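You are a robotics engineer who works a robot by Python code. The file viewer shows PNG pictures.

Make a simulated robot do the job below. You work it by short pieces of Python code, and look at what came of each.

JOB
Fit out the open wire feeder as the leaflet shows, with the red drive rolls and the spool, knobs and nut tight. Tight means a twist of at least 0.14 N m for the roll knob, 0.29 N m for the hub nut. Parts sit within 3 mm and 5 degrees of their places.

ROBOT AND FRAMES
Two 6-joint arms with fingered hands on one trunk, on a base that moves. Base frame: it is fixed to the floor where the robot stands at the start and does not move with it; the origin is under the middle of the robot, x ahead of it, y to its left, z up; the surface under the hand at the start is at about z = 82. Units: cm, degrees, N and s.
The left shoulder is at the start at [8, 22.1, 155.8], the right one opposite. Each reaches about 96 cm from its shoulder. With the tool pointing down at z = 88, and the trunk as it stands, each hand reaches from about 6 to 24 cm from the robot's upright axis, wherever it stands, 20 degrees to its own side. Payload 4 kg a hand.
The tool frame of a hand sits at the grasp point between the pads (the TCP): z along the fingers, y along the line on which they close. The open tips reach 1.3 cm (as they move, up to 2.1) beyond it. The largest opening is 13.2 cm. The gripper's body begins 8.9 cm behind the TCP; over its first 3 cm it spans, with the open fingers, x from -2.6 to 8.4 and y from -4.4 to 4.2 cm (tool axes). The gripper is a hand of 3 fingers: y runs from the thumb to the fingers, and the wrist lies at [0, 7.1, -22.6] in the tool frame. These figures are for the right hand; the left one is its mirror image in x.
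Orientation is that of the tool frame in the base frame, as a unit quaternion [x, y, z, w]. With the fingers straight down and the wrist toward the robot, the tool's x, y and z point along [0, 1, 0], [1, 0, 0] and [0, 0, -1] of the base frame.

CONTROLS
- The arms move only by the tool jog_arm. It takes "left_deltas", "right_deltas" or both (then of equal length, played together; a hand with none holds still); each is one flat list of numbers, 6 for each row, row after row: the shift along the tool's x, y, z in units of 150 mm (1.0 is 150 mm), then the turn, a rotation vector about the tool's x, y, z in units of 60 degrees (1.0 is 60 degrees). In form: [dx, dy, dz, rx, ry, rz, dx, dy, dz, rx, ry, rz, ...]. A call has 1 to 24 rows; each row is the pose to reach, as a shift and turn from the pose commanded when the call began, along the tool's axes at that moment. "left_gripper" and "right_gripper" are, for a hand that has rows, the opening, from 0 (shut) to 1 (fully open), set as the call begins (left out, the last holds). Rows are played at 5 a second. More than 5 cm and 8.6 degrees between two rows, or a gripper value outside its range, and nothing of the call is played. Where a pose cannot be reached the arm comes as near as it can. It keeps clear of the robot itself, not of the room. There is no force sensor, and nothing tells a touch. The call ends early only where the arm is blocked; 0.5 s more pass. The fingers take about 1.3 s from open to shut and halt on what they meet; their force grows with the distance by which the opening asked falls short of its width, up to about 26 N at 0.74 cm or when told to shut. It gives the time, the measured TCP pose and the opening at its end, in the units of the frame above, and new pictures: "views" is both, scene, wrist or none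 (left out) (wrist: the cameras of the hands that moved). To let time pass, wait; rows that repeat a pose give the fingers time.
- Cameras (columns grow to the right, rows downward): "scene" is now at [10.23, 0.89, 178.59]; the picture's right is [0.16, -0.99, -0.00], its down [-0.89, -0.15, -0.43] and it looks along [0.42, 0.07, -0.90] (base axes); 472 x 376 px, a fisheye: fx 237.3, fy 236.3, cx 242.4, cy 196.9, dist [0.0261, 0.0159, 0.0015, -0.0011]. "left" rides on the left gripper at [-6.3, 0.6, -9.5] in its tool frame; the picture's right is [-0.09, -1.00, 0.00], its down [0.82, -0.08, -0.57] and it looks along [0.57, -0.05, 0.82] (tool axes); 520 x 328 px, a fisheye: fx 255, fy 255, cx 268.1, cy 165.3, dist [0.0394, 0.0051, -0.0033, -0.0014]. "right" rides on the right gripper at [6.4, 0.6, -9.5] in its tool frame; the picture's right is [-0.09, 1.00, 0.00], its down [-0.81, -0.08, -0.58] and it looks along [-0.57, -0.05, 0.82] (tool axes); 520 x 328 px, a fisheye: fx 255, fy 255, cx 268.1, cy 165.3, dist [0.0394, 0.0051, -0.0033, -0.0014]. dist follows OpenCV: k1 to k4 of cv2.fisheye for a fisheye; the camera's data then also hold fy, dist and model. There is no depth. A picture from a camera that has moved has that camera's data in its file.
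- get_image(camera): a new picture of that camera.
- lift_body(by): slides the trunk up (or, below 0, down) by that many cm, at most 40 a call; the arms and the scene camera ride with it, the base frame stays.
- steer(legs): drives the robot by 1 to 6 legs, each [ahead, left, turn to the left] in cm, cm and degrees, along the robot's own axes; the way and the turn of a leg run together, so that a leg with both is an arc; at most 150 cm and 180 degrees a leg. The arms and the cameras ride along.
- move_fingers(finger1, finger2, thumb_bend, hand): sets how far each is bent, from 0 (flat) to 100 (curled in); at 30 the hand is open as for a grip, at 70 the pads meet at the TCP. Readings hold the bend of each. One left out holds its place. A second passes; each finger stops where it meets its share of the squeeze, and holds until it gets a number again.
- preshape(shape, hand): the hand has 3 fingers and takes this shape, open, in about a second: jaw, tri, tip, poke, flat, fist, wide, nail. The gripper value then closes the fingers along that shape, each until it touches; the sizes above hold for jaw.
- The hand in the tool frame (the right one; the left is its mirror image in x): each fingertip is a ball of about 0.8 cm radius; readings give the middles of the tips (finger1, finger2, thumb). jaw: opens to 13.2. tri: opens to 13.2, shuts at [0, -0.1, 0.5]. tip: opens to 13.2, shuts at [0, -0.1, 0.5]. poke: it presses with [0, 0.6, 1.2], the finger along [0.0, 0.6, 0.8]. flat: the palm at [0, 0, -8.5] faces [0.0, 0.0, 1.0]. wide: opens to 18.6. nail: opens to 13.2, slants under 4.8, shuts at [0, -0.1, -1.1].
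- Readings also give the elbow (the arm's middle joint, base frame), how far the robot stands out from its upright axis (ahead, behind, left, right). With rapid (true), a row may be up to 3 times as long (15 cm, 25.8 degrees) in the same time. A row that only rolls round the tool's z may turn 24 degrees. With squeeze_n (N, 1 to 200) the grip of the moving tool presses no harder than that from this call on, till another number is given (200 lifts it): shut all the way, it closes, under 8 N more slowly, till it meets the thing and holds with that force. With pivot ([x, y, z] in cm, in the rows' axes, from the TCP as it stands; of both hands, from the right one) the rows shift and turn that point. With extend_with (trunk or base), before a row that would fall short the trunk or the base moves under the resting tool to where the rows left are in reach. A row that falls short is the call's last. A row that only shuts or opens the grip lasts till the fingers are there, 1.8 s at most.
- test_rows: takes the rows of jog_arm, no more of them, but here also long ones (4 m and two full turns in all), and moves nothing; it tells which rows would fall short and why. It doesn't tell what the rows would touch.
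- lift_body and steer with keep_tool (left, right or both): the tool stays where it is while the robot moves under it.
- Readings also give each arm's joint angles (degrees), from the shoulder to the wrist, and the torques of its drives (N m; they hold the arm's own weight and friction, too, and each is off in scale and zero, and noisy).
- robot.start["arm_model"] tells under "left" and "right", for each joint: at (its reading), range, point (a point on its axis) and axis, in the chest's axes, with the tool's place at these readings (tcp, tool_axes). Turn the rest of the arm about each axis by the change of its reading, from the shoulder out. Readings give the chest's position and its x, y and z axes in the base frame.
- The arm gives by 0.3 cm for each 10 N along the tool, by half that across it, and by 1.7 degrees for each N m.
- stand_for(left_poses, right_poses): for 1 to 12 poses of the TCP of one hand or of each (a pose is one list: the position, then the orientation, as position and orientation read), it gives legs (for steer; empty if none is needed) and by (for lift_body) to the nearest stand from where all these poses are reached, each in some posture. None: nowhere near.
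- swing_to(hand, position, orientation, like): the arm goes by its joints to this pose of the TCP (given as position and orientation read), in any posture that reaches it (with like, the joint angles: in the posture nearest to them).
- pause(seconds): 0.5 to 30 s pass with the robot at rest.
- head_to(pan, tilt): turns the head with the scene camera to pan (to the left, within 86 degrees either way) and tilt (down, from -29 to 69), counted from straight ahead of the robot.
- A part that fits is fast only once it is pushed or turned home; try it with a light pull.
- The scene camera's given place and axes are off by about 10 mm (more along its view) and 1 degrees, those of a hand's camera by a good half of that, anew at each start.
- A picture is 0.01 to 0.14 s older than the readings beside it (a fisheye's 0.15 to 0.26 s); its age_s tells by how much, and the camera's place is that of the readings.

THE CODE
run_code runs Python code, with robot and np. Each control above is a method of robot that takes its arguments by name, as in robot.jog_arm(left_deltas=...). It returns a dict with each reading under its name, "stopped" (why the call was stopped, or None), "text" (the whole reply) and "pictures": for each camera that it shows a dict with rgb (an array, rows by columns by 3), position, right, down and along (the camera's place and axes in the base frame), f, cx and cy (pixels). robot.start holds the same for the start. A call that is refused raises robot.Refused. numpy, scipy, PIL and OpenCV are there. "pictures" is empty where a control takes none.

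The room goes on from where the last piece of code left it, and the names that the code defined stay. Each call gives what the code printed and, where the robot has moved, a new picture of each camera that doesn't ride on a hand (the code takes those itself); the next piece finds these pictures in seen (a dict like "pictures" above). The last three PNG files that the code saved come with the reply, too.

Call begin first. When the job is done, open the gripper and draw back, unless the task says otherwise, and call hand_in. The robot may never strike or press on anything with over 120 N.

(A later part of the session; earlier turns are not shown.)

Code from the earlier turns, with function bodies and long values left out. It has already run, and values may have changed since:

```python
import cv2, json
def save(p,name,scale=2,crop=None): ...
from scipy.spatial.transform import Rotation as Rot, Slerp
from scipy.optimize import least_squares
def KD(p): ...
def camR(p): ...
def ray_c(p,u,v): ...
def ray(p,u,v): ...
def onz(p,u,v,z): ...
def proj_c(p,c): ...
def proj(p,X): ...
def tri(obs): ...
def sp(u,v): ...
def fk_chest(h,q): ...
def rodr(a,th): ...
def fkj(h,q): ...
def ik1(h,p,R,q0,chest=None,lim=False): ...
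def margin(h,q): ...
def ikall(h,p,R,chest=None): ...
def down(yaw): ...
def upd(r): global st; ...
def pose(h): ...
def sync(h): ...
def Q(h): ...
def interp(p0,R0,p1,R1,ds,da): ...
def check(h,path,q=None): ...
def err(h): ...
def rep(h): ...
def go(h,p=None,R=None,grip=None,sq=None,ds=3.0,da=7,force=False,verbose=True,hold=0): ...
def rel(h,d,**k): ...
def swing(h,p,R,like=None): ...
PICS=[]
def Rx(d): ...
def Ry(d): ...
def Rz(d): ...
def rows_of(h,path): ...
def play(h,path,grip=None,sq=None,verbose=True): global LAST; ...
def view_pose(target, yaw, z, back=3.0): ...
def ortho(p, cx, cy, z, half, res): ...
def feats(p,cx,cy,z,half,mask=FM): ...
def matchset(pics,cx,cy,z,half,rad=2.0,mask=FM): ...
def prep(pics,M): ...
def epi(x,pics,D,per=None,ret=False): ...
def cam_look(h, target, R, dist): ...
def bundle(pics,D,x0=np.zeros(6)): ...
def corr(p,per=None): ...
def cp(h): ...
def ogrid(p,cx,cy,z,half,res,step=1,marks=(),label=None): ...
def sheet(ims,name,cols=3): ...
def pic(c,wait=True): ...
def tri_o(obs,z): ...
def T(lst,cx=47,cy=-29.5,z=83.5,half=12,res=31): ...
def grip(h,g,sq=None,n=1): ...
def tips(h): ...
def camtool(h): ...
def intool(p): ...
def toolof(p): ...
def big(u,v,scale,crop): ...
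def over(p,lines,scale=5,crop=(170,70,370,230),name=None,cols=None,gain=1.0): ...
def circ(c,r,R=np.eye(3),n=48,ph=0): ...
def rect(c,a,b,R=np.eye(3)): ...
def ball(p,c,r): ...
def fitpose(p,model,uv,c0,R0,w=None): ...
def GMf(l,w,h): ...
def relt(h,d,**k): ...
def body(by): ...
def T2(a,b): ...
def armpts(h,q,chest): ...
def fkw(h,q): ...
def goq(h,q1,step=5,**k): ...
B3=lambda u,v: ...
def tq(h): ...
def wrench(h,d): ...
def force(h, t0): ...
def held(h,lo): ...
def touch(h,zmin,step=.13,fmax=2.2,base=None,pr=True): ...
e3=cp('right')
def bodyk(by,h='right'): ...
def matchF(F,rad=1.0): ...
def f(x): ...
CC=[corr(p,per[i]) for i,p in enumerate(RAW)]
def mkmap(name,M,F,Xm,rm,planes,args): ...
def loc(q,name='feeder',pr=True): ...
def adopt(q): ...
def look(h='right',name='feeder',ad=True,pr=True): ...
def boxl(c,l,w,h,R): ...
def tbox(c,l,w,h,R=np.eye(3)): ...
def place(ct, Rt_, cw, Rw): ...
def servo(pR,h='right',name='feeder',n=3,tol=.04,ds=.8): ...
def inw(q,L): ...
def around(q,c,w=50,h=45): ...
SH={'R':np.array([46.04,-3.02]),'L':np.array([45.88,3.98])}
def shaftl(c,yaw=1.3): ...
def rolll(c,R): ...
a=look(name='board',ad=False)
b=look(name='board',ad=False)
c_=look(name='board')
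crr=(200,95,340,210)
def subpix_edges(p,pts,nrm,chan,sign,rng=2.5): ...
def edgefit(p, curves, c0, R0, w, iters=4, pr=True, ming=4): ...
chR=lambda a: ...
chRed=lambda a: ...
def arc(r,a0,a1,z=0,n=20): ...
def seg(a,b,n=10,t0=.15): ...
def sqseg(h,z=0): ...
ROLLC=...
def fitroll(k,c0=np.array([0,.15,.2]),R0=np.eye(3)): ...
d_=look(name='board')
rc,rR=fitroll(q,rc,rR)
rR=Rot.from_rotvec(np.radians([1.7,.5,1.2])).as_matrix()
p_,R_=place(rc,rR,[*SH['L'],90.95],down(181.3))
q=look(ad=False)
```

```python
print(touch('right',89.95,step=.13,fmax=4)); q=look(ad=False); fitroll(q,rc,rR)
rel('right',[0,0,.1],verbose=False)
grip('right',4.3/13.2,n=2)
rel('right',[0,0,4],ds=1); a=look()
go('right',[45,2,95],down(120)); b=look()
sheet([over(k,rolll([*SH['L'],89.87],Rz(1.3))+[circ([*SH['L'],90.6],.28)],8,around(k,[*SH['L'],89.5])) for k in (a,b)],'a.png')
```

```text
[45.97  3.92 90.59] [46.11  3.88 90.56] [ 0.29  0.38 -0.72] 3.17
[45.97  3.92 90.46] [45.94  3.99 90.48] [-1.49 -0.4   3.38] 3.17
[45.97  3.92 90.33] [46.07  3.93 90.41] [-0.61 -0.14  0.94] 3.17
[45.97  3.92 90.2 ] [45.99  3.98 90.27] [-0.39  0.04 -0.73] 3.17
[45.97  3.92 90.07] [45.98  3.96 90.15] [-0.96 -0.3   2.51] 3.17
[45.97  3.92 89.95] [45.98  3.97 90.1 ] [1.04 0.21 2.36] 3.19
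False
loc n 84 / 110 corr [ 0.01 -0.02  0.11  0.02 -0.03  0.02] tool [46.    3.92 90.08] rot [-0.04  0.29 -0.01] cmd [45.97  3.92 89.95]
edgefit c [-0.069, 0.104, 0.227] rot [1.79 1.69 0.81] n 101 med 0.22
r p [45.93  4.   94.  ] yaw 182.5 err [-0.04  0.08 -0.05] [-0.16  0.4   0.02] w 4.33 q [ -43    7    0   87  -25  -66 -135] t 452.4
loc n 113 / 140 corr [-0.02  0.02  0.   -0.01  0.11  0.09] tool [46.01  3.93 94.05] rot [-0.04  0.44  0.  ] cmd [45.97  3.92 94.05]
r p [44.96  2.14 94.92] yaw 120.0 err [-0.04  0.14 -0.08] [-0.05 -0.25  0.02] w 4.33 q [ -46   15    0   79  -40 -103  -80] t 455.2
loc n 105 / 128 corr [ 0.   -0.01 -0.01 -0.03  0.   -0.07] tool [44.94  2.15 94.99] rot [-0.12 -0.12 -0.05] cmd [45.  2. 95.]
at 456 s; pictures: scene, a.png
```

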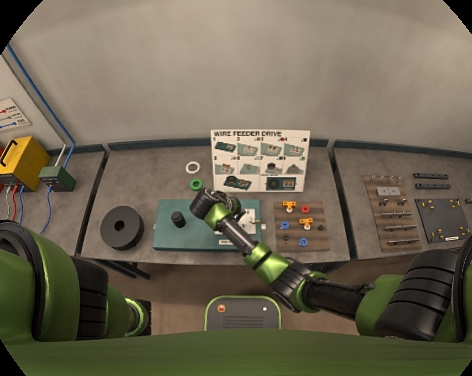

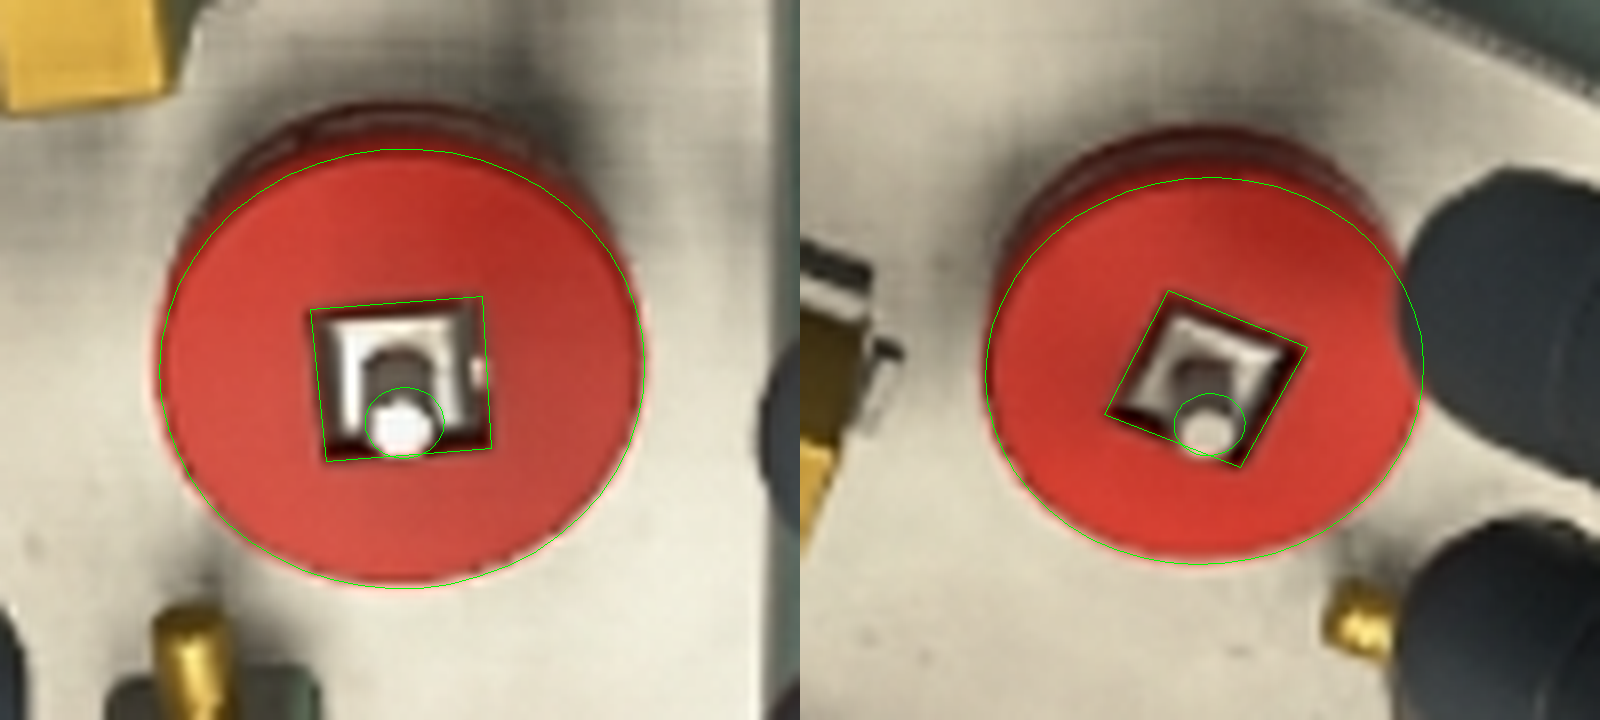

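```python
RB=np.array([56.40,-30.96])
go('right',[46,-15,97],down(110),grip=4.5/13.2)
go('right',[*RB,93],down(86))
go('right',[*RB,86.6],down(83)@Rx(-1.5),ds=1.5); q=look(name='board')
PEG=tri([(CC[i],*proj(corr(CC[i]['raw'],None) if False else CC[i],[59-v/31,-17.5-u/31,83.5])[0]) for i,u,v in [(8,336,70),(9,332,70),(10,337,65),(11,335,68)]])[0]; print(PEG)
sheet([ogrid(k,56.4,-30,83.65,3,100,step=.5) for k in (q,CC[8],CC[11])],'a.png'); save(q,'b.png',2)
```

```text
r p [ 46.03 -15.19  96.92] yaw 110.0 err [ 0.03 -0.19 -0.08] [0.45 0.08 0.04] w 4.5 q [ -26    2    0   98  -40 -101  -92] t 457.3
r p [ 56.34 -30.96  92.81] yaw 86.0 err [-0.06  0.   -0.19] [ 0.1  -0.35 -0.01] w 4.54 q [ -2  17   0  72 -40 -93 -85] t 459.4
r p [ 56.35 -31.    86.54] yaw 83.0 err [-0.05 -0.04 -0.06] [ 0.33 -0.16  0.  ] w 4.54 q [ -1  20   0  57 -38 -85 -76] t 460.9
loc n 13 / 15 corr [-0.01 -0.    0.13 -0.04  0.   -0.04] tool [ 56.33 -30.99  86.56] rot [ 0.29 -0.15 -0.02] cmd [ 56.4  -30.96  86.6 ]
[ 56.75 -28.33  83.63]
at 461 s; pictures: scene, a.png, b.png
```

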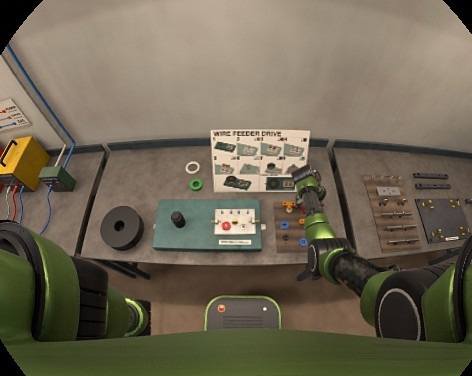

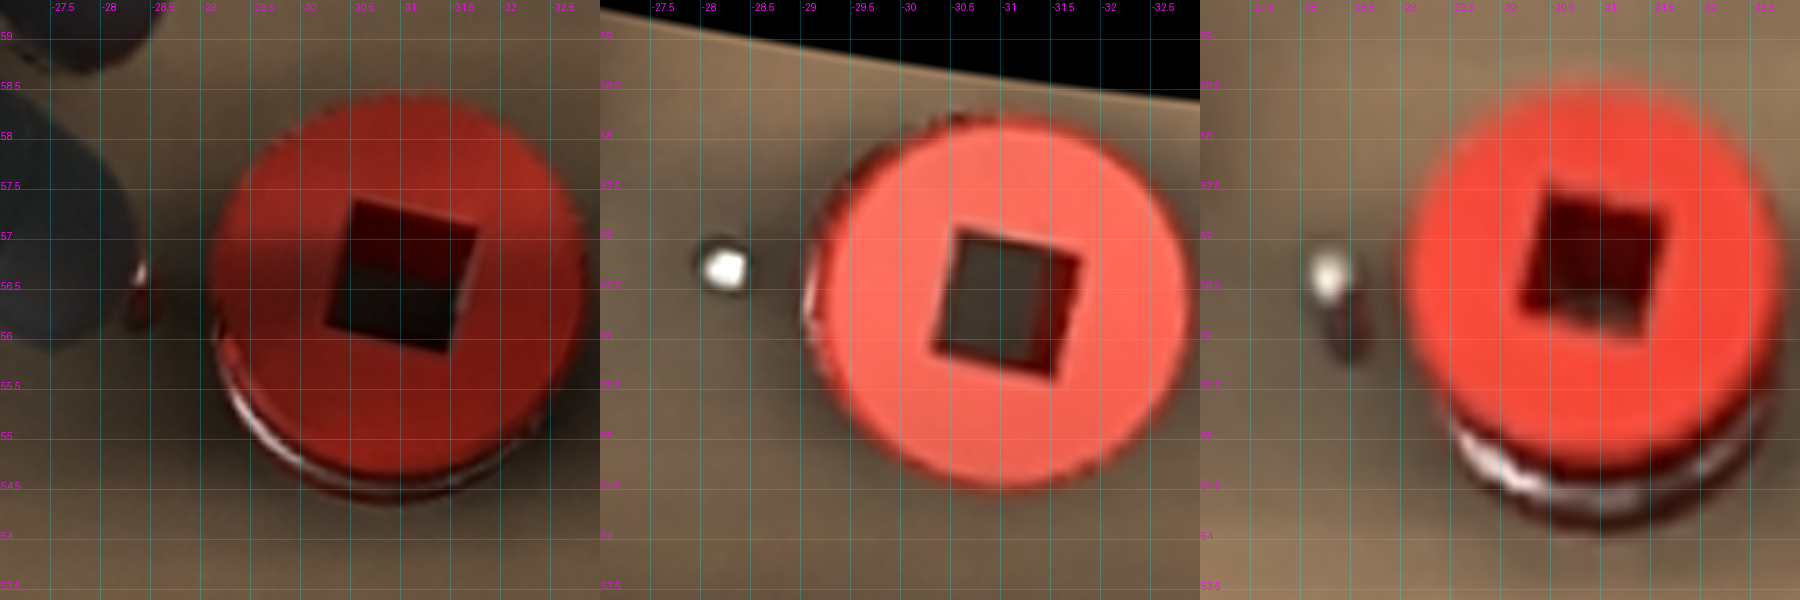

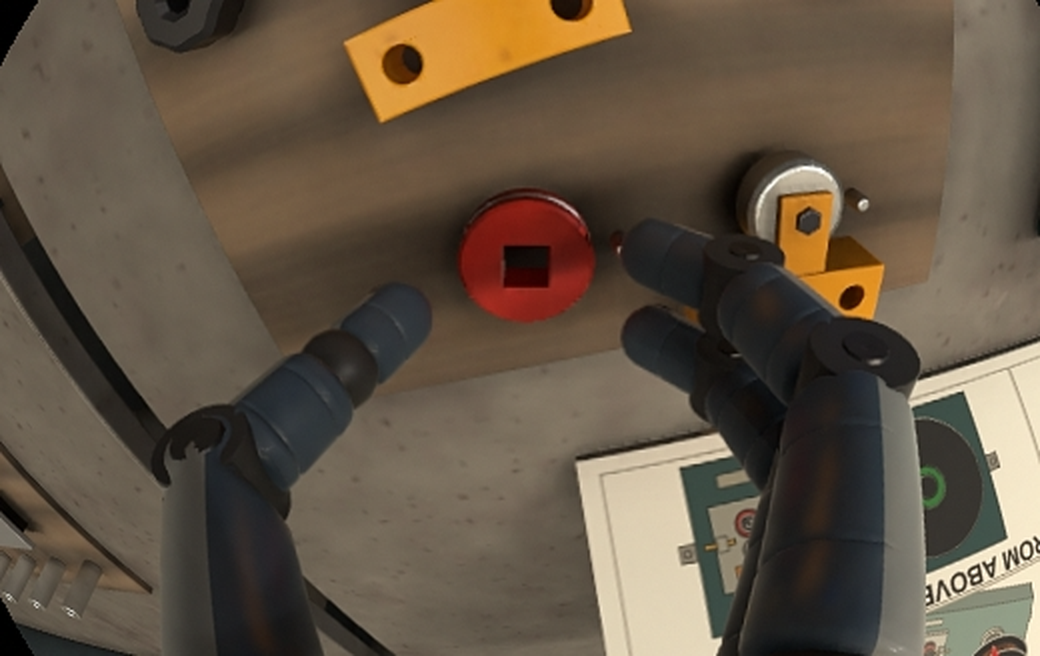

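```python
def onx(p,u,v,x):
    d=ray(p,u,v); o=p['position']; return o+d*(x-o[0])/d[0]
qt=intool(q); B2=lambda u,v: big(u,v,2,(0,0))
print('distal knuckle',onx(qt,*B2(742,250),2.1),'mid knuckle',onx(qt,*B2(864,347),2.3),'thumb distal',onx(qt,*B2(338,366),0),'tips',q['tips'])
print('disc radius',np.linalg.norm(onx(qt,*B2(783,254),2.1)-onx(qt,*B2(742,250),2.1)))
sheet([ogrid(CC[i],57,-24.5,84.9,4.5,60) for i in (7,9,11)],'a.png')
```

```text
distal knuckle [ 2.1   4.22 -1.56] mid knuckle [ 2.3   4.85 -4.88] thumb distal [ 0.   -4.04 -1.47] tips [[ 1.18  2.99  0.57]
 [-1.26  2.98  0.48]
 [ 0.   -3.06  0.42]]
disc radius 0.767825350103493
at 461 s; pictures: a.png
```

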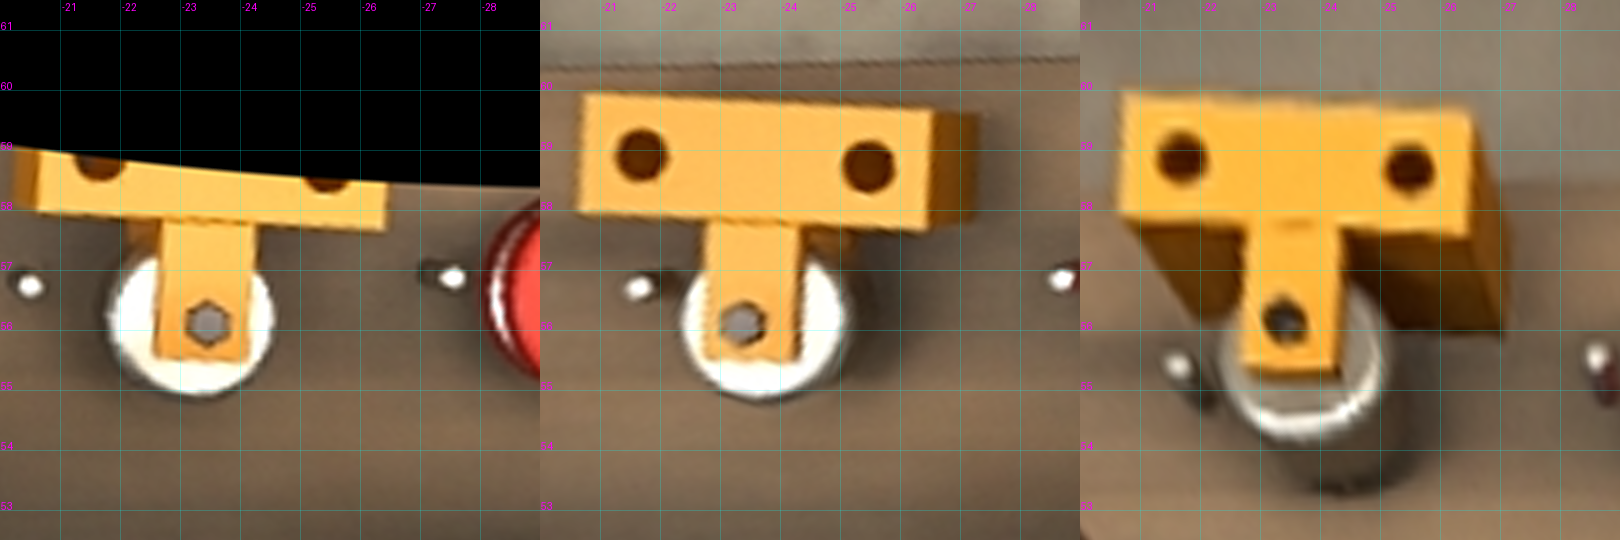

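```python
grip('right',4.05/13.2)
Rp=down(83.3)@Rx(-1.5); pp=np.r_[RB,0]-.2*Rp[:,1]; pp[2]=85.3
q=servo((pp,Rp),name='board',n=2,tol=.08,ds=.6)
pp[2]=84.65; go('right',pp,Rp,ds=.35)
print(touch('right',84.25,step=.1,fmax=3.3)); a=look(name='board',ad=False); tips('right')
fitroll(a,np.array([0,.2,.2]),Rz(6))
over(a,rolll([*RB,84.08],Rz(-13)),6,(170,80,370,230),'a.png',gain=1.4)
```

```text
loc n 8 / 9 corr [-0.06 -0.02 -0.01 -0.02  0.02  0.03] tool [ 56.37 -31.24  85.27] rot [-0.27 -0.02 -0.31] cmd [ 56.38 -31.16  85.3 ]
loc n 9 / 10 corr [-0.06  0.07 -0.09  0.04  0.03  0.08] tool [ 56.46 -31.12  85.35] rot [ 0.15 -0.01  0.2 ] cmd [ 56.38 -31.16  85.3 ]
r p [ 56.33 -31.18  84.54] yaw 83.5 err [-0.05 -0.02 -0.11] [ 0.22 -0.04  0.16] w 4.13 q [ -1  22   0  51 -38 -81 -74] t 465.7
[ 56.38 -31.16  84.55] [ 56.34 -31.21  84.46] [-0.68 -0.28  0.59] 4.13
[ 56.38 -31.16  84.45] [ 56.34 -31.22  84.46] [-0.44 -0.48 -0.17] 4.13
[ 56.38 -31.16  84.35] [ 56.29 -31.2   84.38] [-1.3   0.39  2.31] 4.13
[ 56.38 -31.16  84.25] [ 56.33 -31.19  84.34] [-1.76 -0.85  3.5 ] 4.16
True
loc n 7 / 8 corr [-0.14  0.1   0.11  0.    0.04  0.03] tool [ 56.34 -31.15  84.38] rot [-0.07  0.04  0.17] cmd [ 56.38 -31.16  84.25]
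w 3.93 jaw [58.0, 58.0, 58.0] [[1.18, 2.79, 0.48], [-1.14, 2.88, 0.48], [0.06, -2.92, 0.5]]
edgefit c [-0.031, 0.172, 0.316] rot [1.03 1.46 6.39] n 102 med 0.2
at 469 s; pictures: scene, a.png
```

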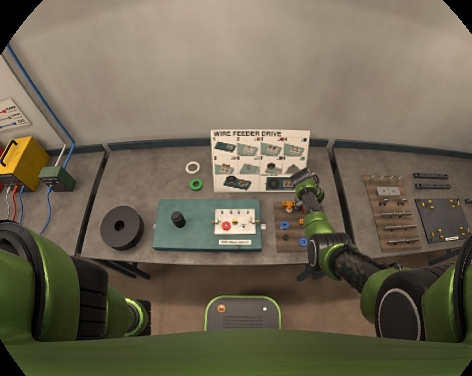

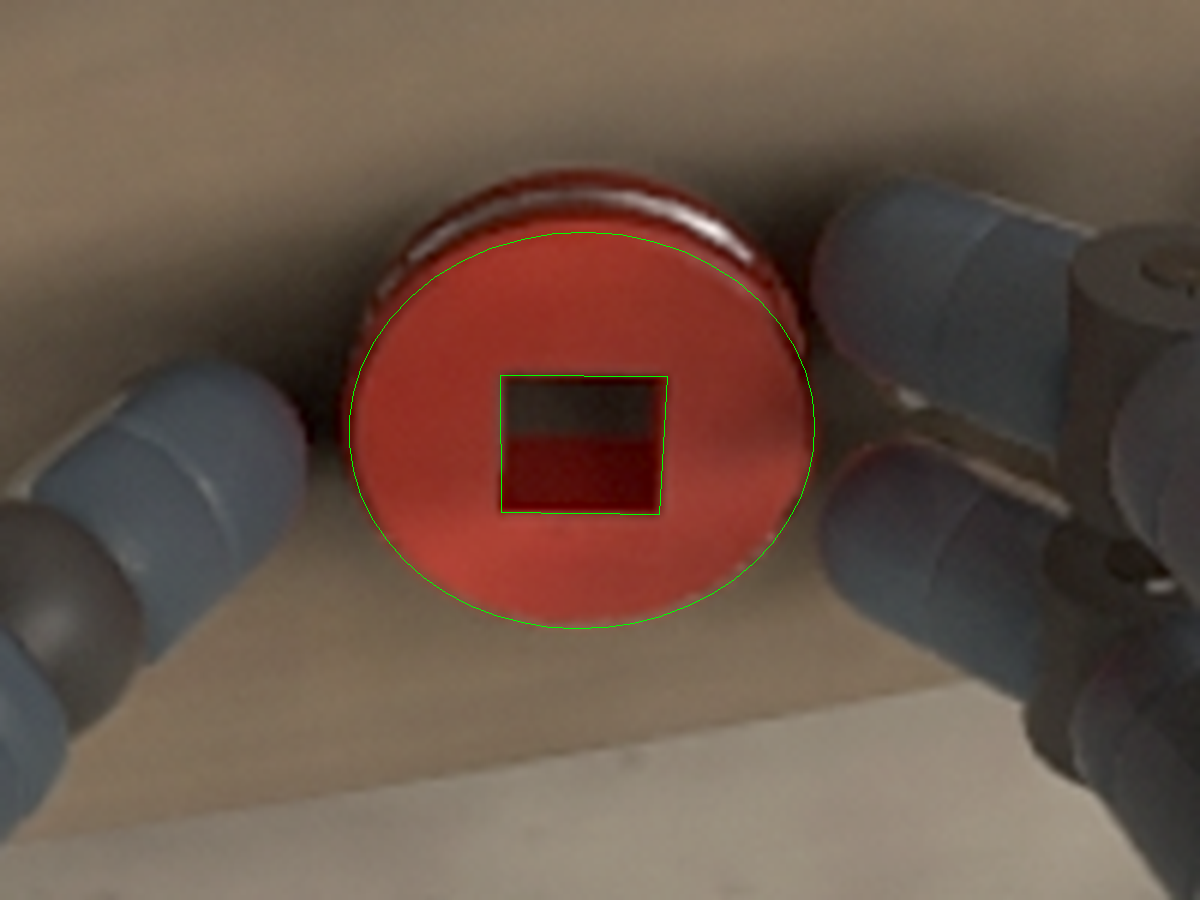

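```python
grip('right',2.8/13.2,sq=6,n=4); tips('right'); a=look(name='board',ad=False); rc,rR=fitroll(a,np.array([0,.15,.25]),Rz(6))
rel('right',[0,0,.7],ds=.3); b=look(name='board',ad=False); tips('right'); rc,rR=fitroll(b,rc,rR)
upd(robot.pause(seconds=2)); rel('right',[0,0,1.5],ds=.6);c_=look(name='board'); tips('right'); rc,rR=fitroll(c_,rc,rR)
sheet([over(intool(k),rolll(rc,rR),4.5,crr) for k in (a,b,c_)],'a.png')
```

```text
w 3.12 jaw [61.0, 61.0, 61.0] [[1.19, 2.42, 0.5], [-1.16, 2.28, 0.42], [0.0, -2.37, 0.43]]
loc n 6 / 7 corr [ 0.02  0.05  0.15  0.01 -0.02  0.03] tool [ 56.39 -31.15  84.32] rot [-0.01  0.01  0.25] cmd [ 56.38 -31.16  84.25]
edgefit c [-0.002, 0.098, 0.274] rot [-0.03  1.05  5.62] n 102 med 0.2
r p [ 56.44 -31.29  84.78] yaw 83.5 err [ 0.06 -0.13 -0.17] [ 0.33 -0.05  0.16] w 3.13 q [ -1  22   0  52 -38 -82 -74] t 471.6
loc n 8 / 9 corr [ 0.1   0.11  0.07  0.06 -0.04  0.  ] tool [ 56.37 -31.08  84.85] rot [0.18 0.06 0.21] cmd [ 56.38 -31.16  84.95]
w 3.13 jaw [61.0, 61.0, 61.0] [[1.19, 2.42, 0.5], [-1.16, 2.28, 0.42], [0.04, -2.32, 0.4]]
edgefit c [0.013, 0.151, 0.252] rot [1.51 1.75 6.74] n 102 med 0.21
r p [ 56.46 -31.13  86.38] yaw 83.5 err [ 0.08  0.03 -0.07] [ 0.33 -0.05  0.16] w 3.12 q [ -1  20   0  56 -38 -84 -76] t 475.0
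loc n 12 / 13 corr [ 0.06 -0.01 -0.03 -0.02 -0.03  0.11] tool [ 56.33 -31.06  86.34] rot [0.22 0.09 0.22] cmd [ 56.38 -31.16  86.45]
w 3.12 jaw [61.0, 61.0, 61.0] [[1.19, 2.42, 0.5], [-1.16, 2.28, 0.42], [0.04, -2.32, 0.4]]
edgefit c [0.023, 0.148, 0.242] rot [1.06 1.33 6.71] n 102 med 0.19
at 476 s; pictures: scene, a.png
```

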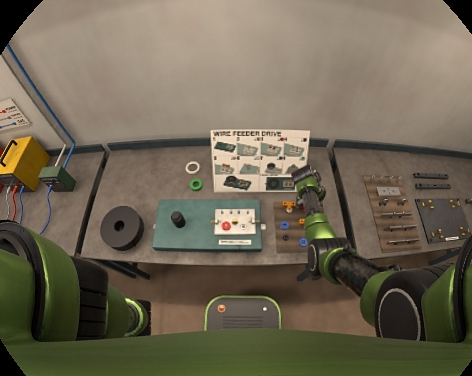

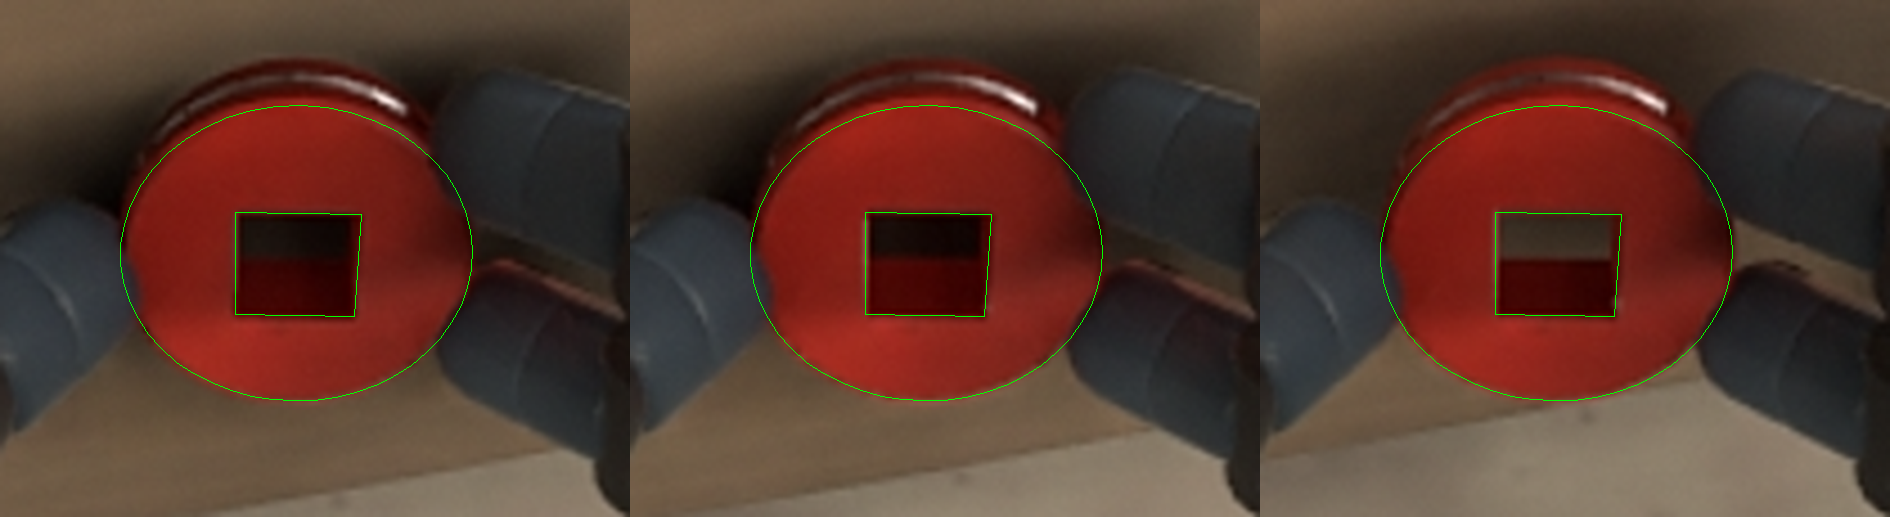

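```python
rel('right',[0,0,3],ds=.8); held('right',2.95)
go('right',[48,-23,93.5],down(120),ds=1.3,da=3.5); held('right',2.95)
go('right',[45,-11,94],down(160),ds=1.3,da=3.5); held('right',2.95)
p_,R_=place(rc,rR,[*SH['R'],93.8],down(181.3)); go('right',p_,R_,ds=1.3,da=3.5); held('right',2.95)
q=look(); rc,rR=fitroll(q,rc,rR)
v=Rot.from_matrix(rR).as_rotvec(); rR=Rot.from_rotvec([np.radians(1.4),np.radians(.6),v[2]]).as_matrix()
q0=servo(place(rc,rR,[*SH['R'],92.2],down(181.3)),n=1); fitroll(q0,rc,rR)
q=servo(place(rc,rR,[*SH['R'],91.15],down(181.3)),n=2,tol=.07,ds=.5)
p_,R_=place(rc,rR,[*SH['R'],90.95],down(181.3)); go('right',p_,R_)
print(touch('right',p_[2]-.5,step=.125,fmax=4)); q=look(ad=False); fitroll(q,rc,rR)
sheet([over(k,inw(k,rolll(rc,rR))+shaftl(SH['R']),6,crr,cols=[(0,255,0)]*2+[(0,255,255)]*4) for k in (q0,q)],'a.png')
```

```text
r p [ 56.25 -31.09  89.45] yaw 83.5 err [-0.08 -0.03  0.11] [ 0.12 -0.13 -0.06] w 3.12 q [ -1  19   0  64 -38 -89 -80] t 476.9
r p [ 47.94 -22.99  93.48] yaw 119.8 err [-0.06  0.01 -0.02] [-0.25  0.05 -0.23] w 3.12 q [ -14   -1    0   96  -39  -84 -106] t 479.5
r p [ 45.04 -11.05  93.99] yaw 159.8 err [ 0.04 -0.05 -0.01] [-0.25 -0.04 -0.2 ] w 3.15 q [ -30   -5    0  101  -32  -70 -126] t 482.4
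r p [46.34 -2.89 94.1 ] yaw 188.0 err [0.15 0.09 0.06] [-0.5  -0.14  0.02] w 3.23 q [ -34    0    0   96  -18  -60 -150] t 484.8
loc n 75 / 92 corr [ 0.06 -0.05  0.11 -0.03  0.03  0.08] tool [46.35 -3.   94.01] rot [-0.33 -0.08  0.04] cmd [46.19 -2.98 94.04]
edgefit c [0.012, 0.111, 0.246] rot [-0.16  0.6   7.17] n 98 med 0.21
loc n 64 / 77 corr [ 0.   -0.07  0.    0.11  0.01  0.04] tool [46.16 -3.01 92.37] rot [0.37 0.26 0.01] cmd [46.15 -2.99 92.44]
edgefit c [0.015, 0.114, 0.243] rot [0.44 0.64 7.24] n 102 med 0.21
loc n 62 / 82 corr [0.11 0.04 0.03 0.07 0.03 0.04] tool [46.14 -2.94 91.42] rot [-0.17 -0.23  0.03] cmd [46.15 -2.99 91.39]
r p [46.15 -2.96 91.34] yaw 188.4 err [-0.    0.03  0.15] [-0.25 -0.13 -0.03] w 3.23 q [ -34    0    0   91  -19  -57 -149] t 488.4
[46.15 -2.99 91.07] [46.04 -2.96 91.08] [-0.29  0.42 -1.71] 3.23
[46.15 -2.99 90.94] [46.05 -2.95 91.04] [ 0.3   0.49 -0.36] 3.27
[46.15 -2.99 90.82] [46.12 -2.93 90.75] [0.3  0.55 0.29] 3.28
[46.15 -2.99 90.69] [46.05 -2.97 90.84] [ 0.17  0.99 -1.07] 3.28
False
loc n 60 / 77 corr [ 0.02 -0.07  0.09 -0.    0.08  0.04] tool [46.13 -3.06 90.73] rot [-0.15 -0.23  0.02] cmd [46.15 -2.99 90.69]
edgefit c [0.006, 0.144, 0.239] rot [1.5  0.25 6.91] n 102 med 0.17
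at 491 s; pictures: scene, a.png
```

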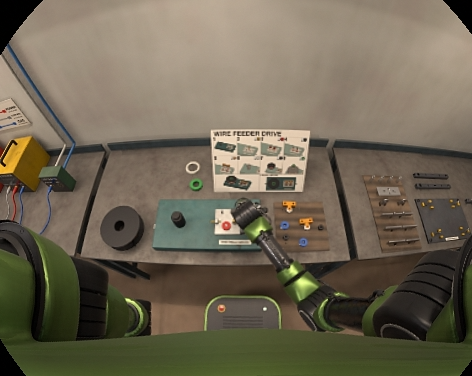

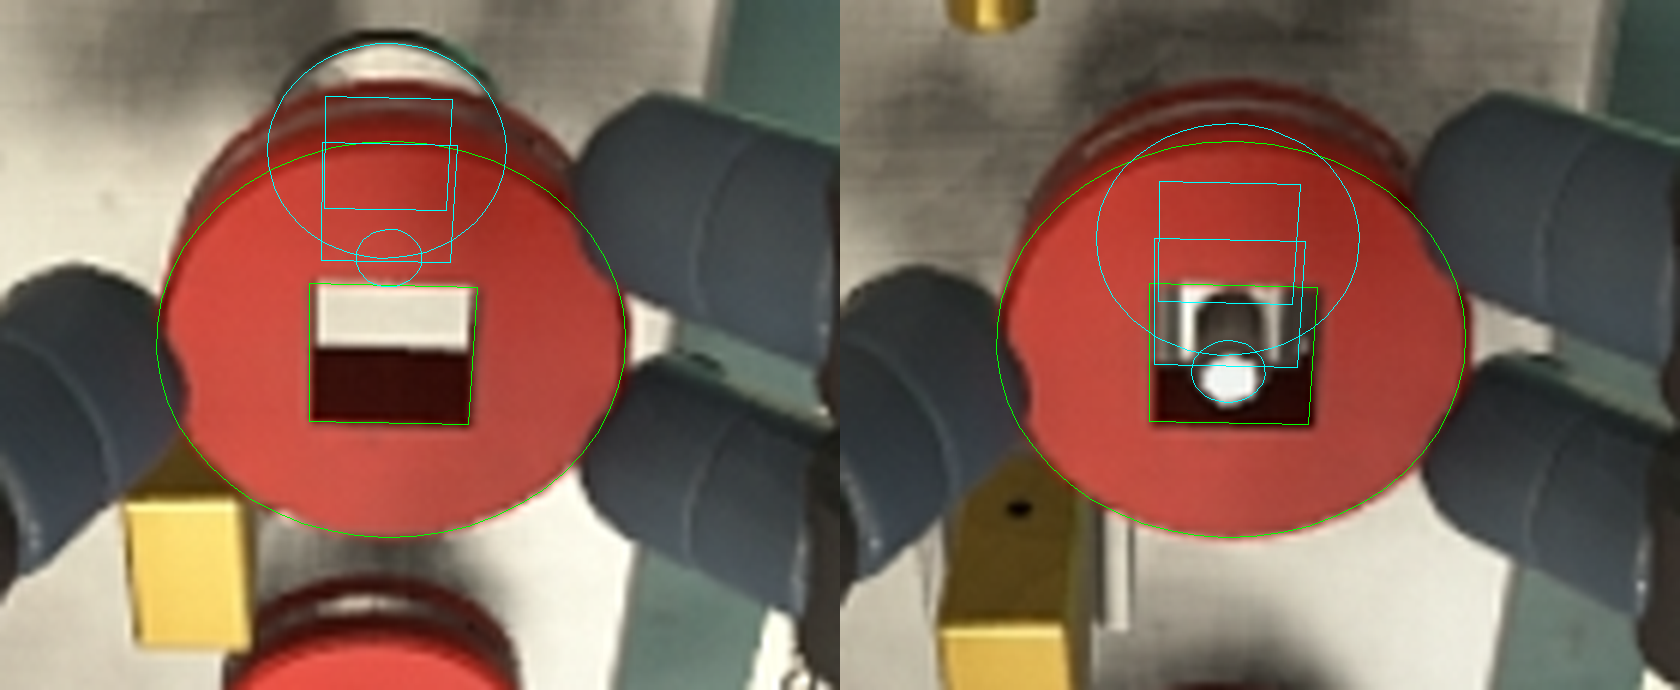

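```python
print(touch('right',89.95,step=.13,fmax=4)); q=look(ad=False); fitroll(q,rc,rR)
rel('right',[0,0,.1],verbose=False)
grip('right',4.3/13.2,n=2)
rel('right',[0,0,4],ds=1); a=look()
go('right',[45,-4,95],down(120)); b=look()
sheet([over(k,rolll([*SH['R'],89.87],Rz(1.3))+[circ([*SH['R'],90.6],.28)],8,around(k,[*SH['R'],89.5])) for k in (a,b)],'a.png')
go('right',[45,-22,96],down(110))
KV=[]
for p_,yaw in [([47.15,-37.08,90],140),([49,-35,89],100),([47.15,-37.08,88],100)]:
    go('right',p_,down(yaw)); KV.append(look(name='board'))
K1=np.array([47.15,-37.05])
sheet([over(k,[circ([*K1,84.95],1.25),circ([*K1,82.88],.8)],9,around(k,[*K1,84],35,42),gain=1.8) for k in KV],'b.png')
```

```text
[46.15 -2.99 90.56] [46.09 -3.04 90.66] [-1.07 -0.3   1.76] 3.28
[46.15 -2.99 90.43] [46.01 -2.89 90.39] [-0.5  -0.47  1.45] 3.28
[46.15 -2.99 90.3 ] [46.18 -3.03 90.21] [-0.66 -0.09 -0.07] 3.28
[46.15 -2.99 90.17] [46.17 -3.02 90.33] [-1.88 -0.7   2.49] 3.28
[46.15 -2.99 90.04] [46.25 -3.   90.01] [-1.47 -0.63  3.11] 3.28
[46.15 -2.99 89.95] [46.25 -3.   90.  ] [-0.84 -0.59  2.5 ] 3.28
False
loc n 69 / 84 corr [-0.01  0.05 -0.03  0.05  0.04  0.02] tool [46.14 -3.05 90.07] rot [-0.2  -0.19  0.02] cmd [46.15 -2.99 89.95]
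edgefit c [0.008, 0.145, 0.199] rot [1.03 1.78 7.57] n 99 med 0.18
r p [45.9  -3.06 93.97] yaw 188.4 err [-0.25 -0.07 -0.08] [-0.16 -0.2  -0.03] w 4.39 q [ -34    0    0   96  -18  -61 -150] t 498.2
loc n 76 / 93 corr [ 0.06 -0.   -0.02  0.01  0.11 -0.05] tool [46.05 -3.1  94.09] rot [-0.2  -0.2   0.04] cmd [46.15 -2.99 94.05]
r p [45.12 -3.95 94.98] yaw 119.7 err [ 0.12  0.05 -0.02] [ 0.05  0.25 -0.34] w 4.39 q [ -40    8    0   88  -40 -101  -86] t 501.2
loc n 163 / 202 corr [ 0.02 -0.01 -0.1  -0.05 -0.04  0.02] tool [45.09 -3.94 95.02] rot [ 0.07  0.24 -0.19] cmd [45. -4. 95.]
r p [ 44.97 -22.11  96.  ] yaw 109.8 err [-0.03 -0.11  0.  ] [ 0.36 -0.05 -0.19] w 4.39 q [-16  -3   0 103 -40 -95 -98] t 503.5
r p [ 47.33 -37.26  89.81] yaw 139.6 err [ 0.18 -0.18 -0.19] [ 0.    0.   -0.35] w 4.39 q [  11   -5    0   94  -22  -55 -144] t 505.2
loc n 14 / 27 corr [ 0.06  0.05  0.   -0.03 -0.    0.11] tool [ 47.22 -37.    89.89] rot [-0.19 -0.08 -0.28] cmd [ 47.15 -37.08  90.  ]
r p [ 48.97 -35.01  88.98] yaw 100.0 err [-0.03 -0.01 -0.02] [ 0.01 -0.11 -0.02] w 4.39 q [  3   3   0  84 -40 -79 -98] t 507.4
loc n 12 / 13 corr [-0.06 -0.02  0.13 -0.06 -0.01  0.  ] tool [ 48.89 -35.01  89.1 ] rot [ 0.01 -0.09  0.02] cmd [ 49. -35.  89.]
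r p [ 47.09 -37.19  88.04] yaw 100.2 err [-0.06 -0.11  0.04] [ 0.58 -0.06  0.21] w 4.39 q [   7    1    0   85  -39  -76 -101] t 508.7
loc n 14 / 14 corr [-0.02 -0.04  0.11 -0.02  0.02  0.04] tool [ 47.16 -37.08  88.04] rot [0.53 0.03 0.13] cmd [ 47.15 -37.08  88.  ]
at 509 s; pictures: scene, a.png, b.png
```

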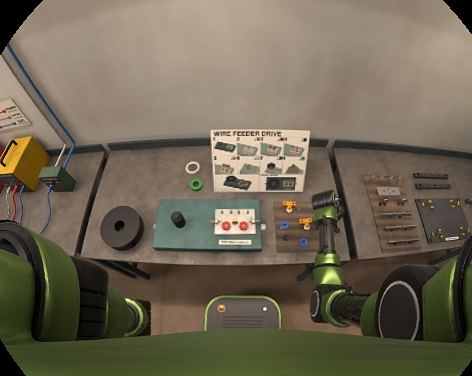

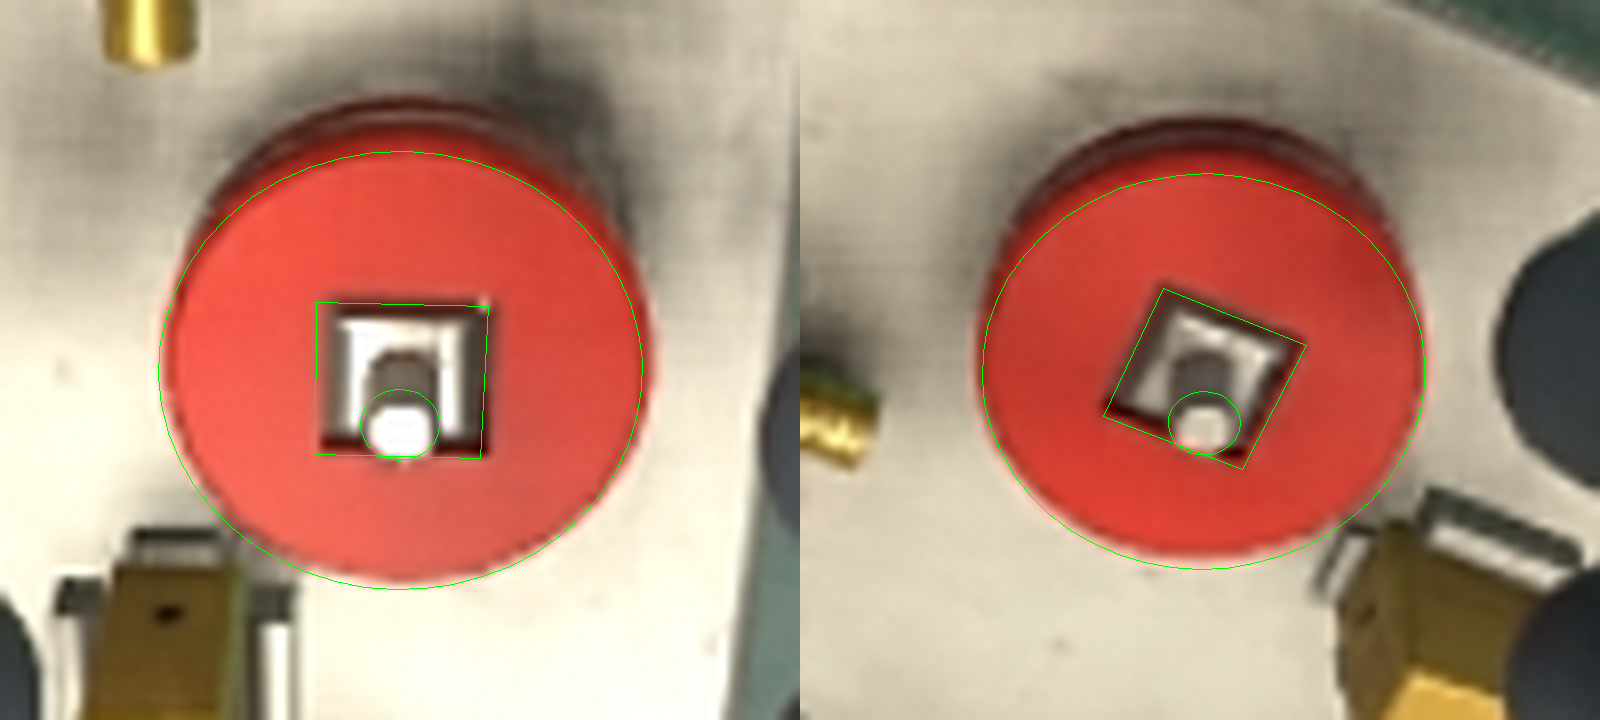

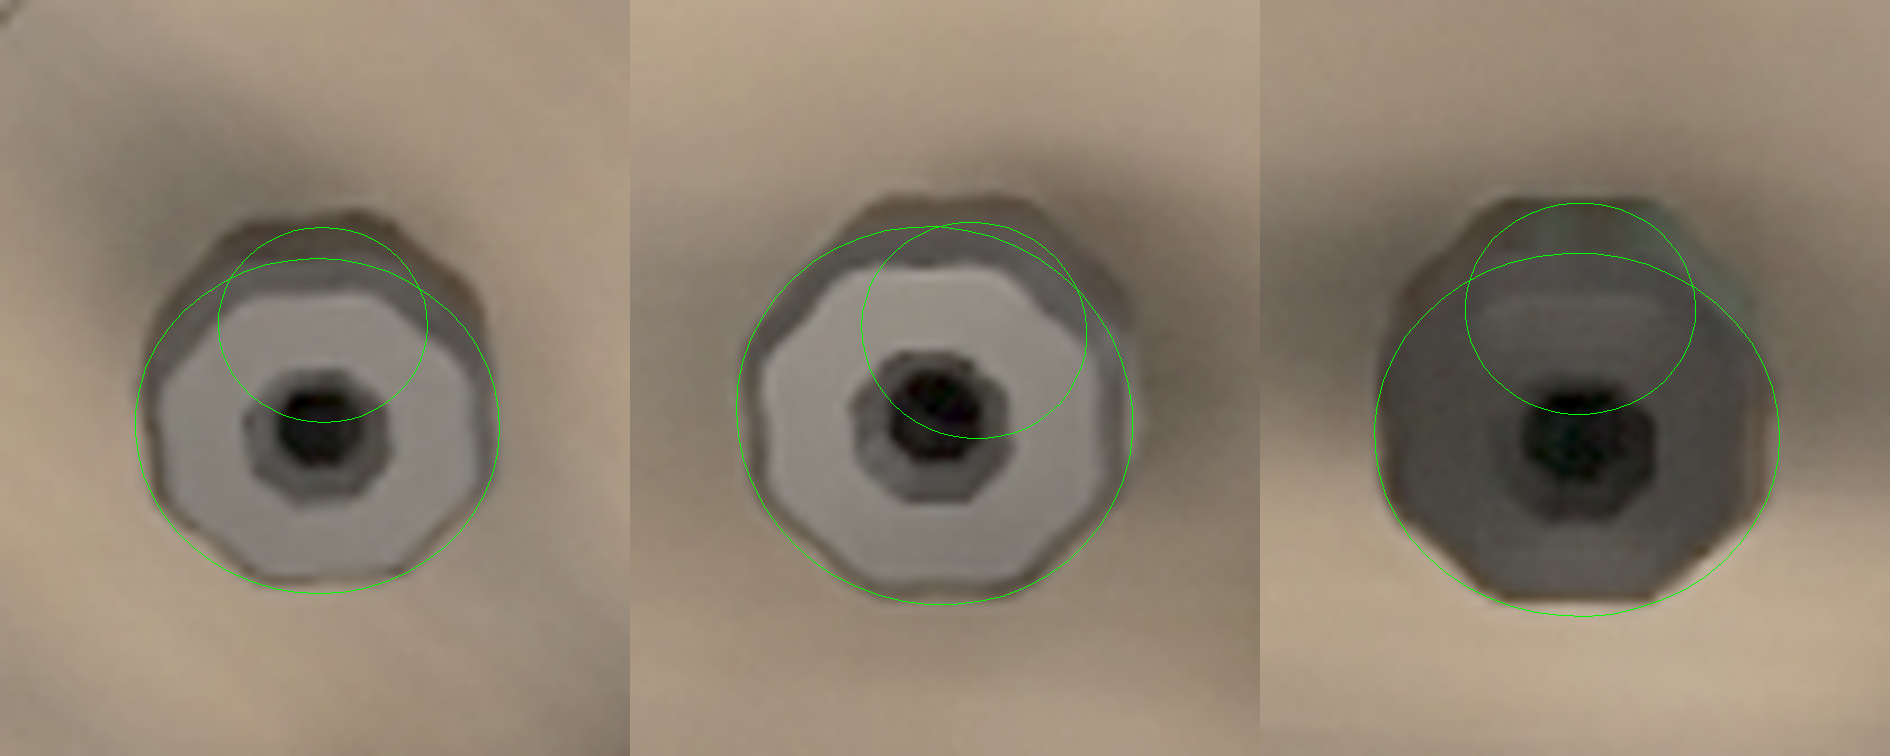

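```python
def knobl(c,R=np.eye(3)): # c top centre, R z down
    c=np.array(c); return [circ(c,1.1,R),circ(c+R@[0,0,.15],1.25,R),circ(c+R@[0,0,1.3],1.25,R),circ(c+R@[0,0,2.1],.85,R)]
K2=np.array([42.85,-20.98])
hh=[p for p in PICS if p['cam']=='right' and abs(p['tool'][0][2]-92.3)<.3 and abs(p['tool'][0][0]-40)<.4]
ims=[over(e3,knobl([*K1,85.0],down(90)),14,around(e3,[*K1,84],20,22),gain=1.8)]
for k in hh[:1]+[CC[9],CC[21]]:
    k=corr(k) if 'raw' not in k else k
    try: ims.append(over(k,knobl([*K2,85.0],down(90)),14,around(k,[*K2,84],20,22),gain=1.8))
    except Exception as e: print(e)
sheet(ims,'a.png',4)
sheet([ogrid(k,*K1,85.0,1.6,150,step=.5) for k in KV]+[ogrid(CC[i],*K2,85.0,1.6,150,step=.5) for i in (8,11,12)],'b.png')
```

```text
at 509 s; pictures: b.png
```

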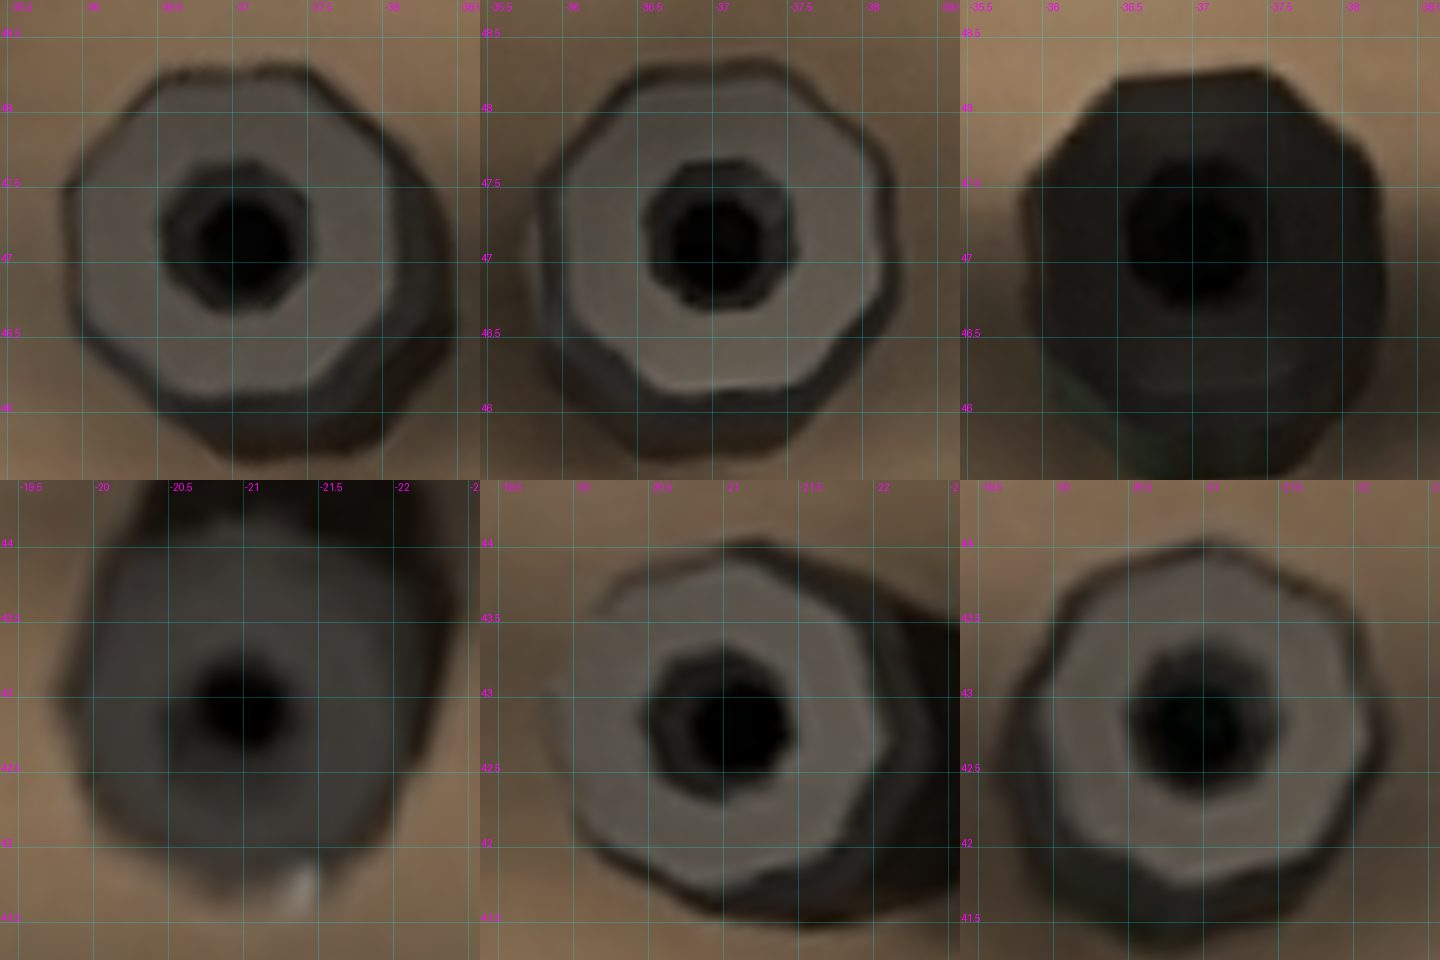

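```python
print([i.size for i in ims])
sheet(ims[:3],'c.png',3)
```

```text
[(560, 616), (560, 616), (560, 616), (560, 616)]
at 509 s; pictures: c.png
```

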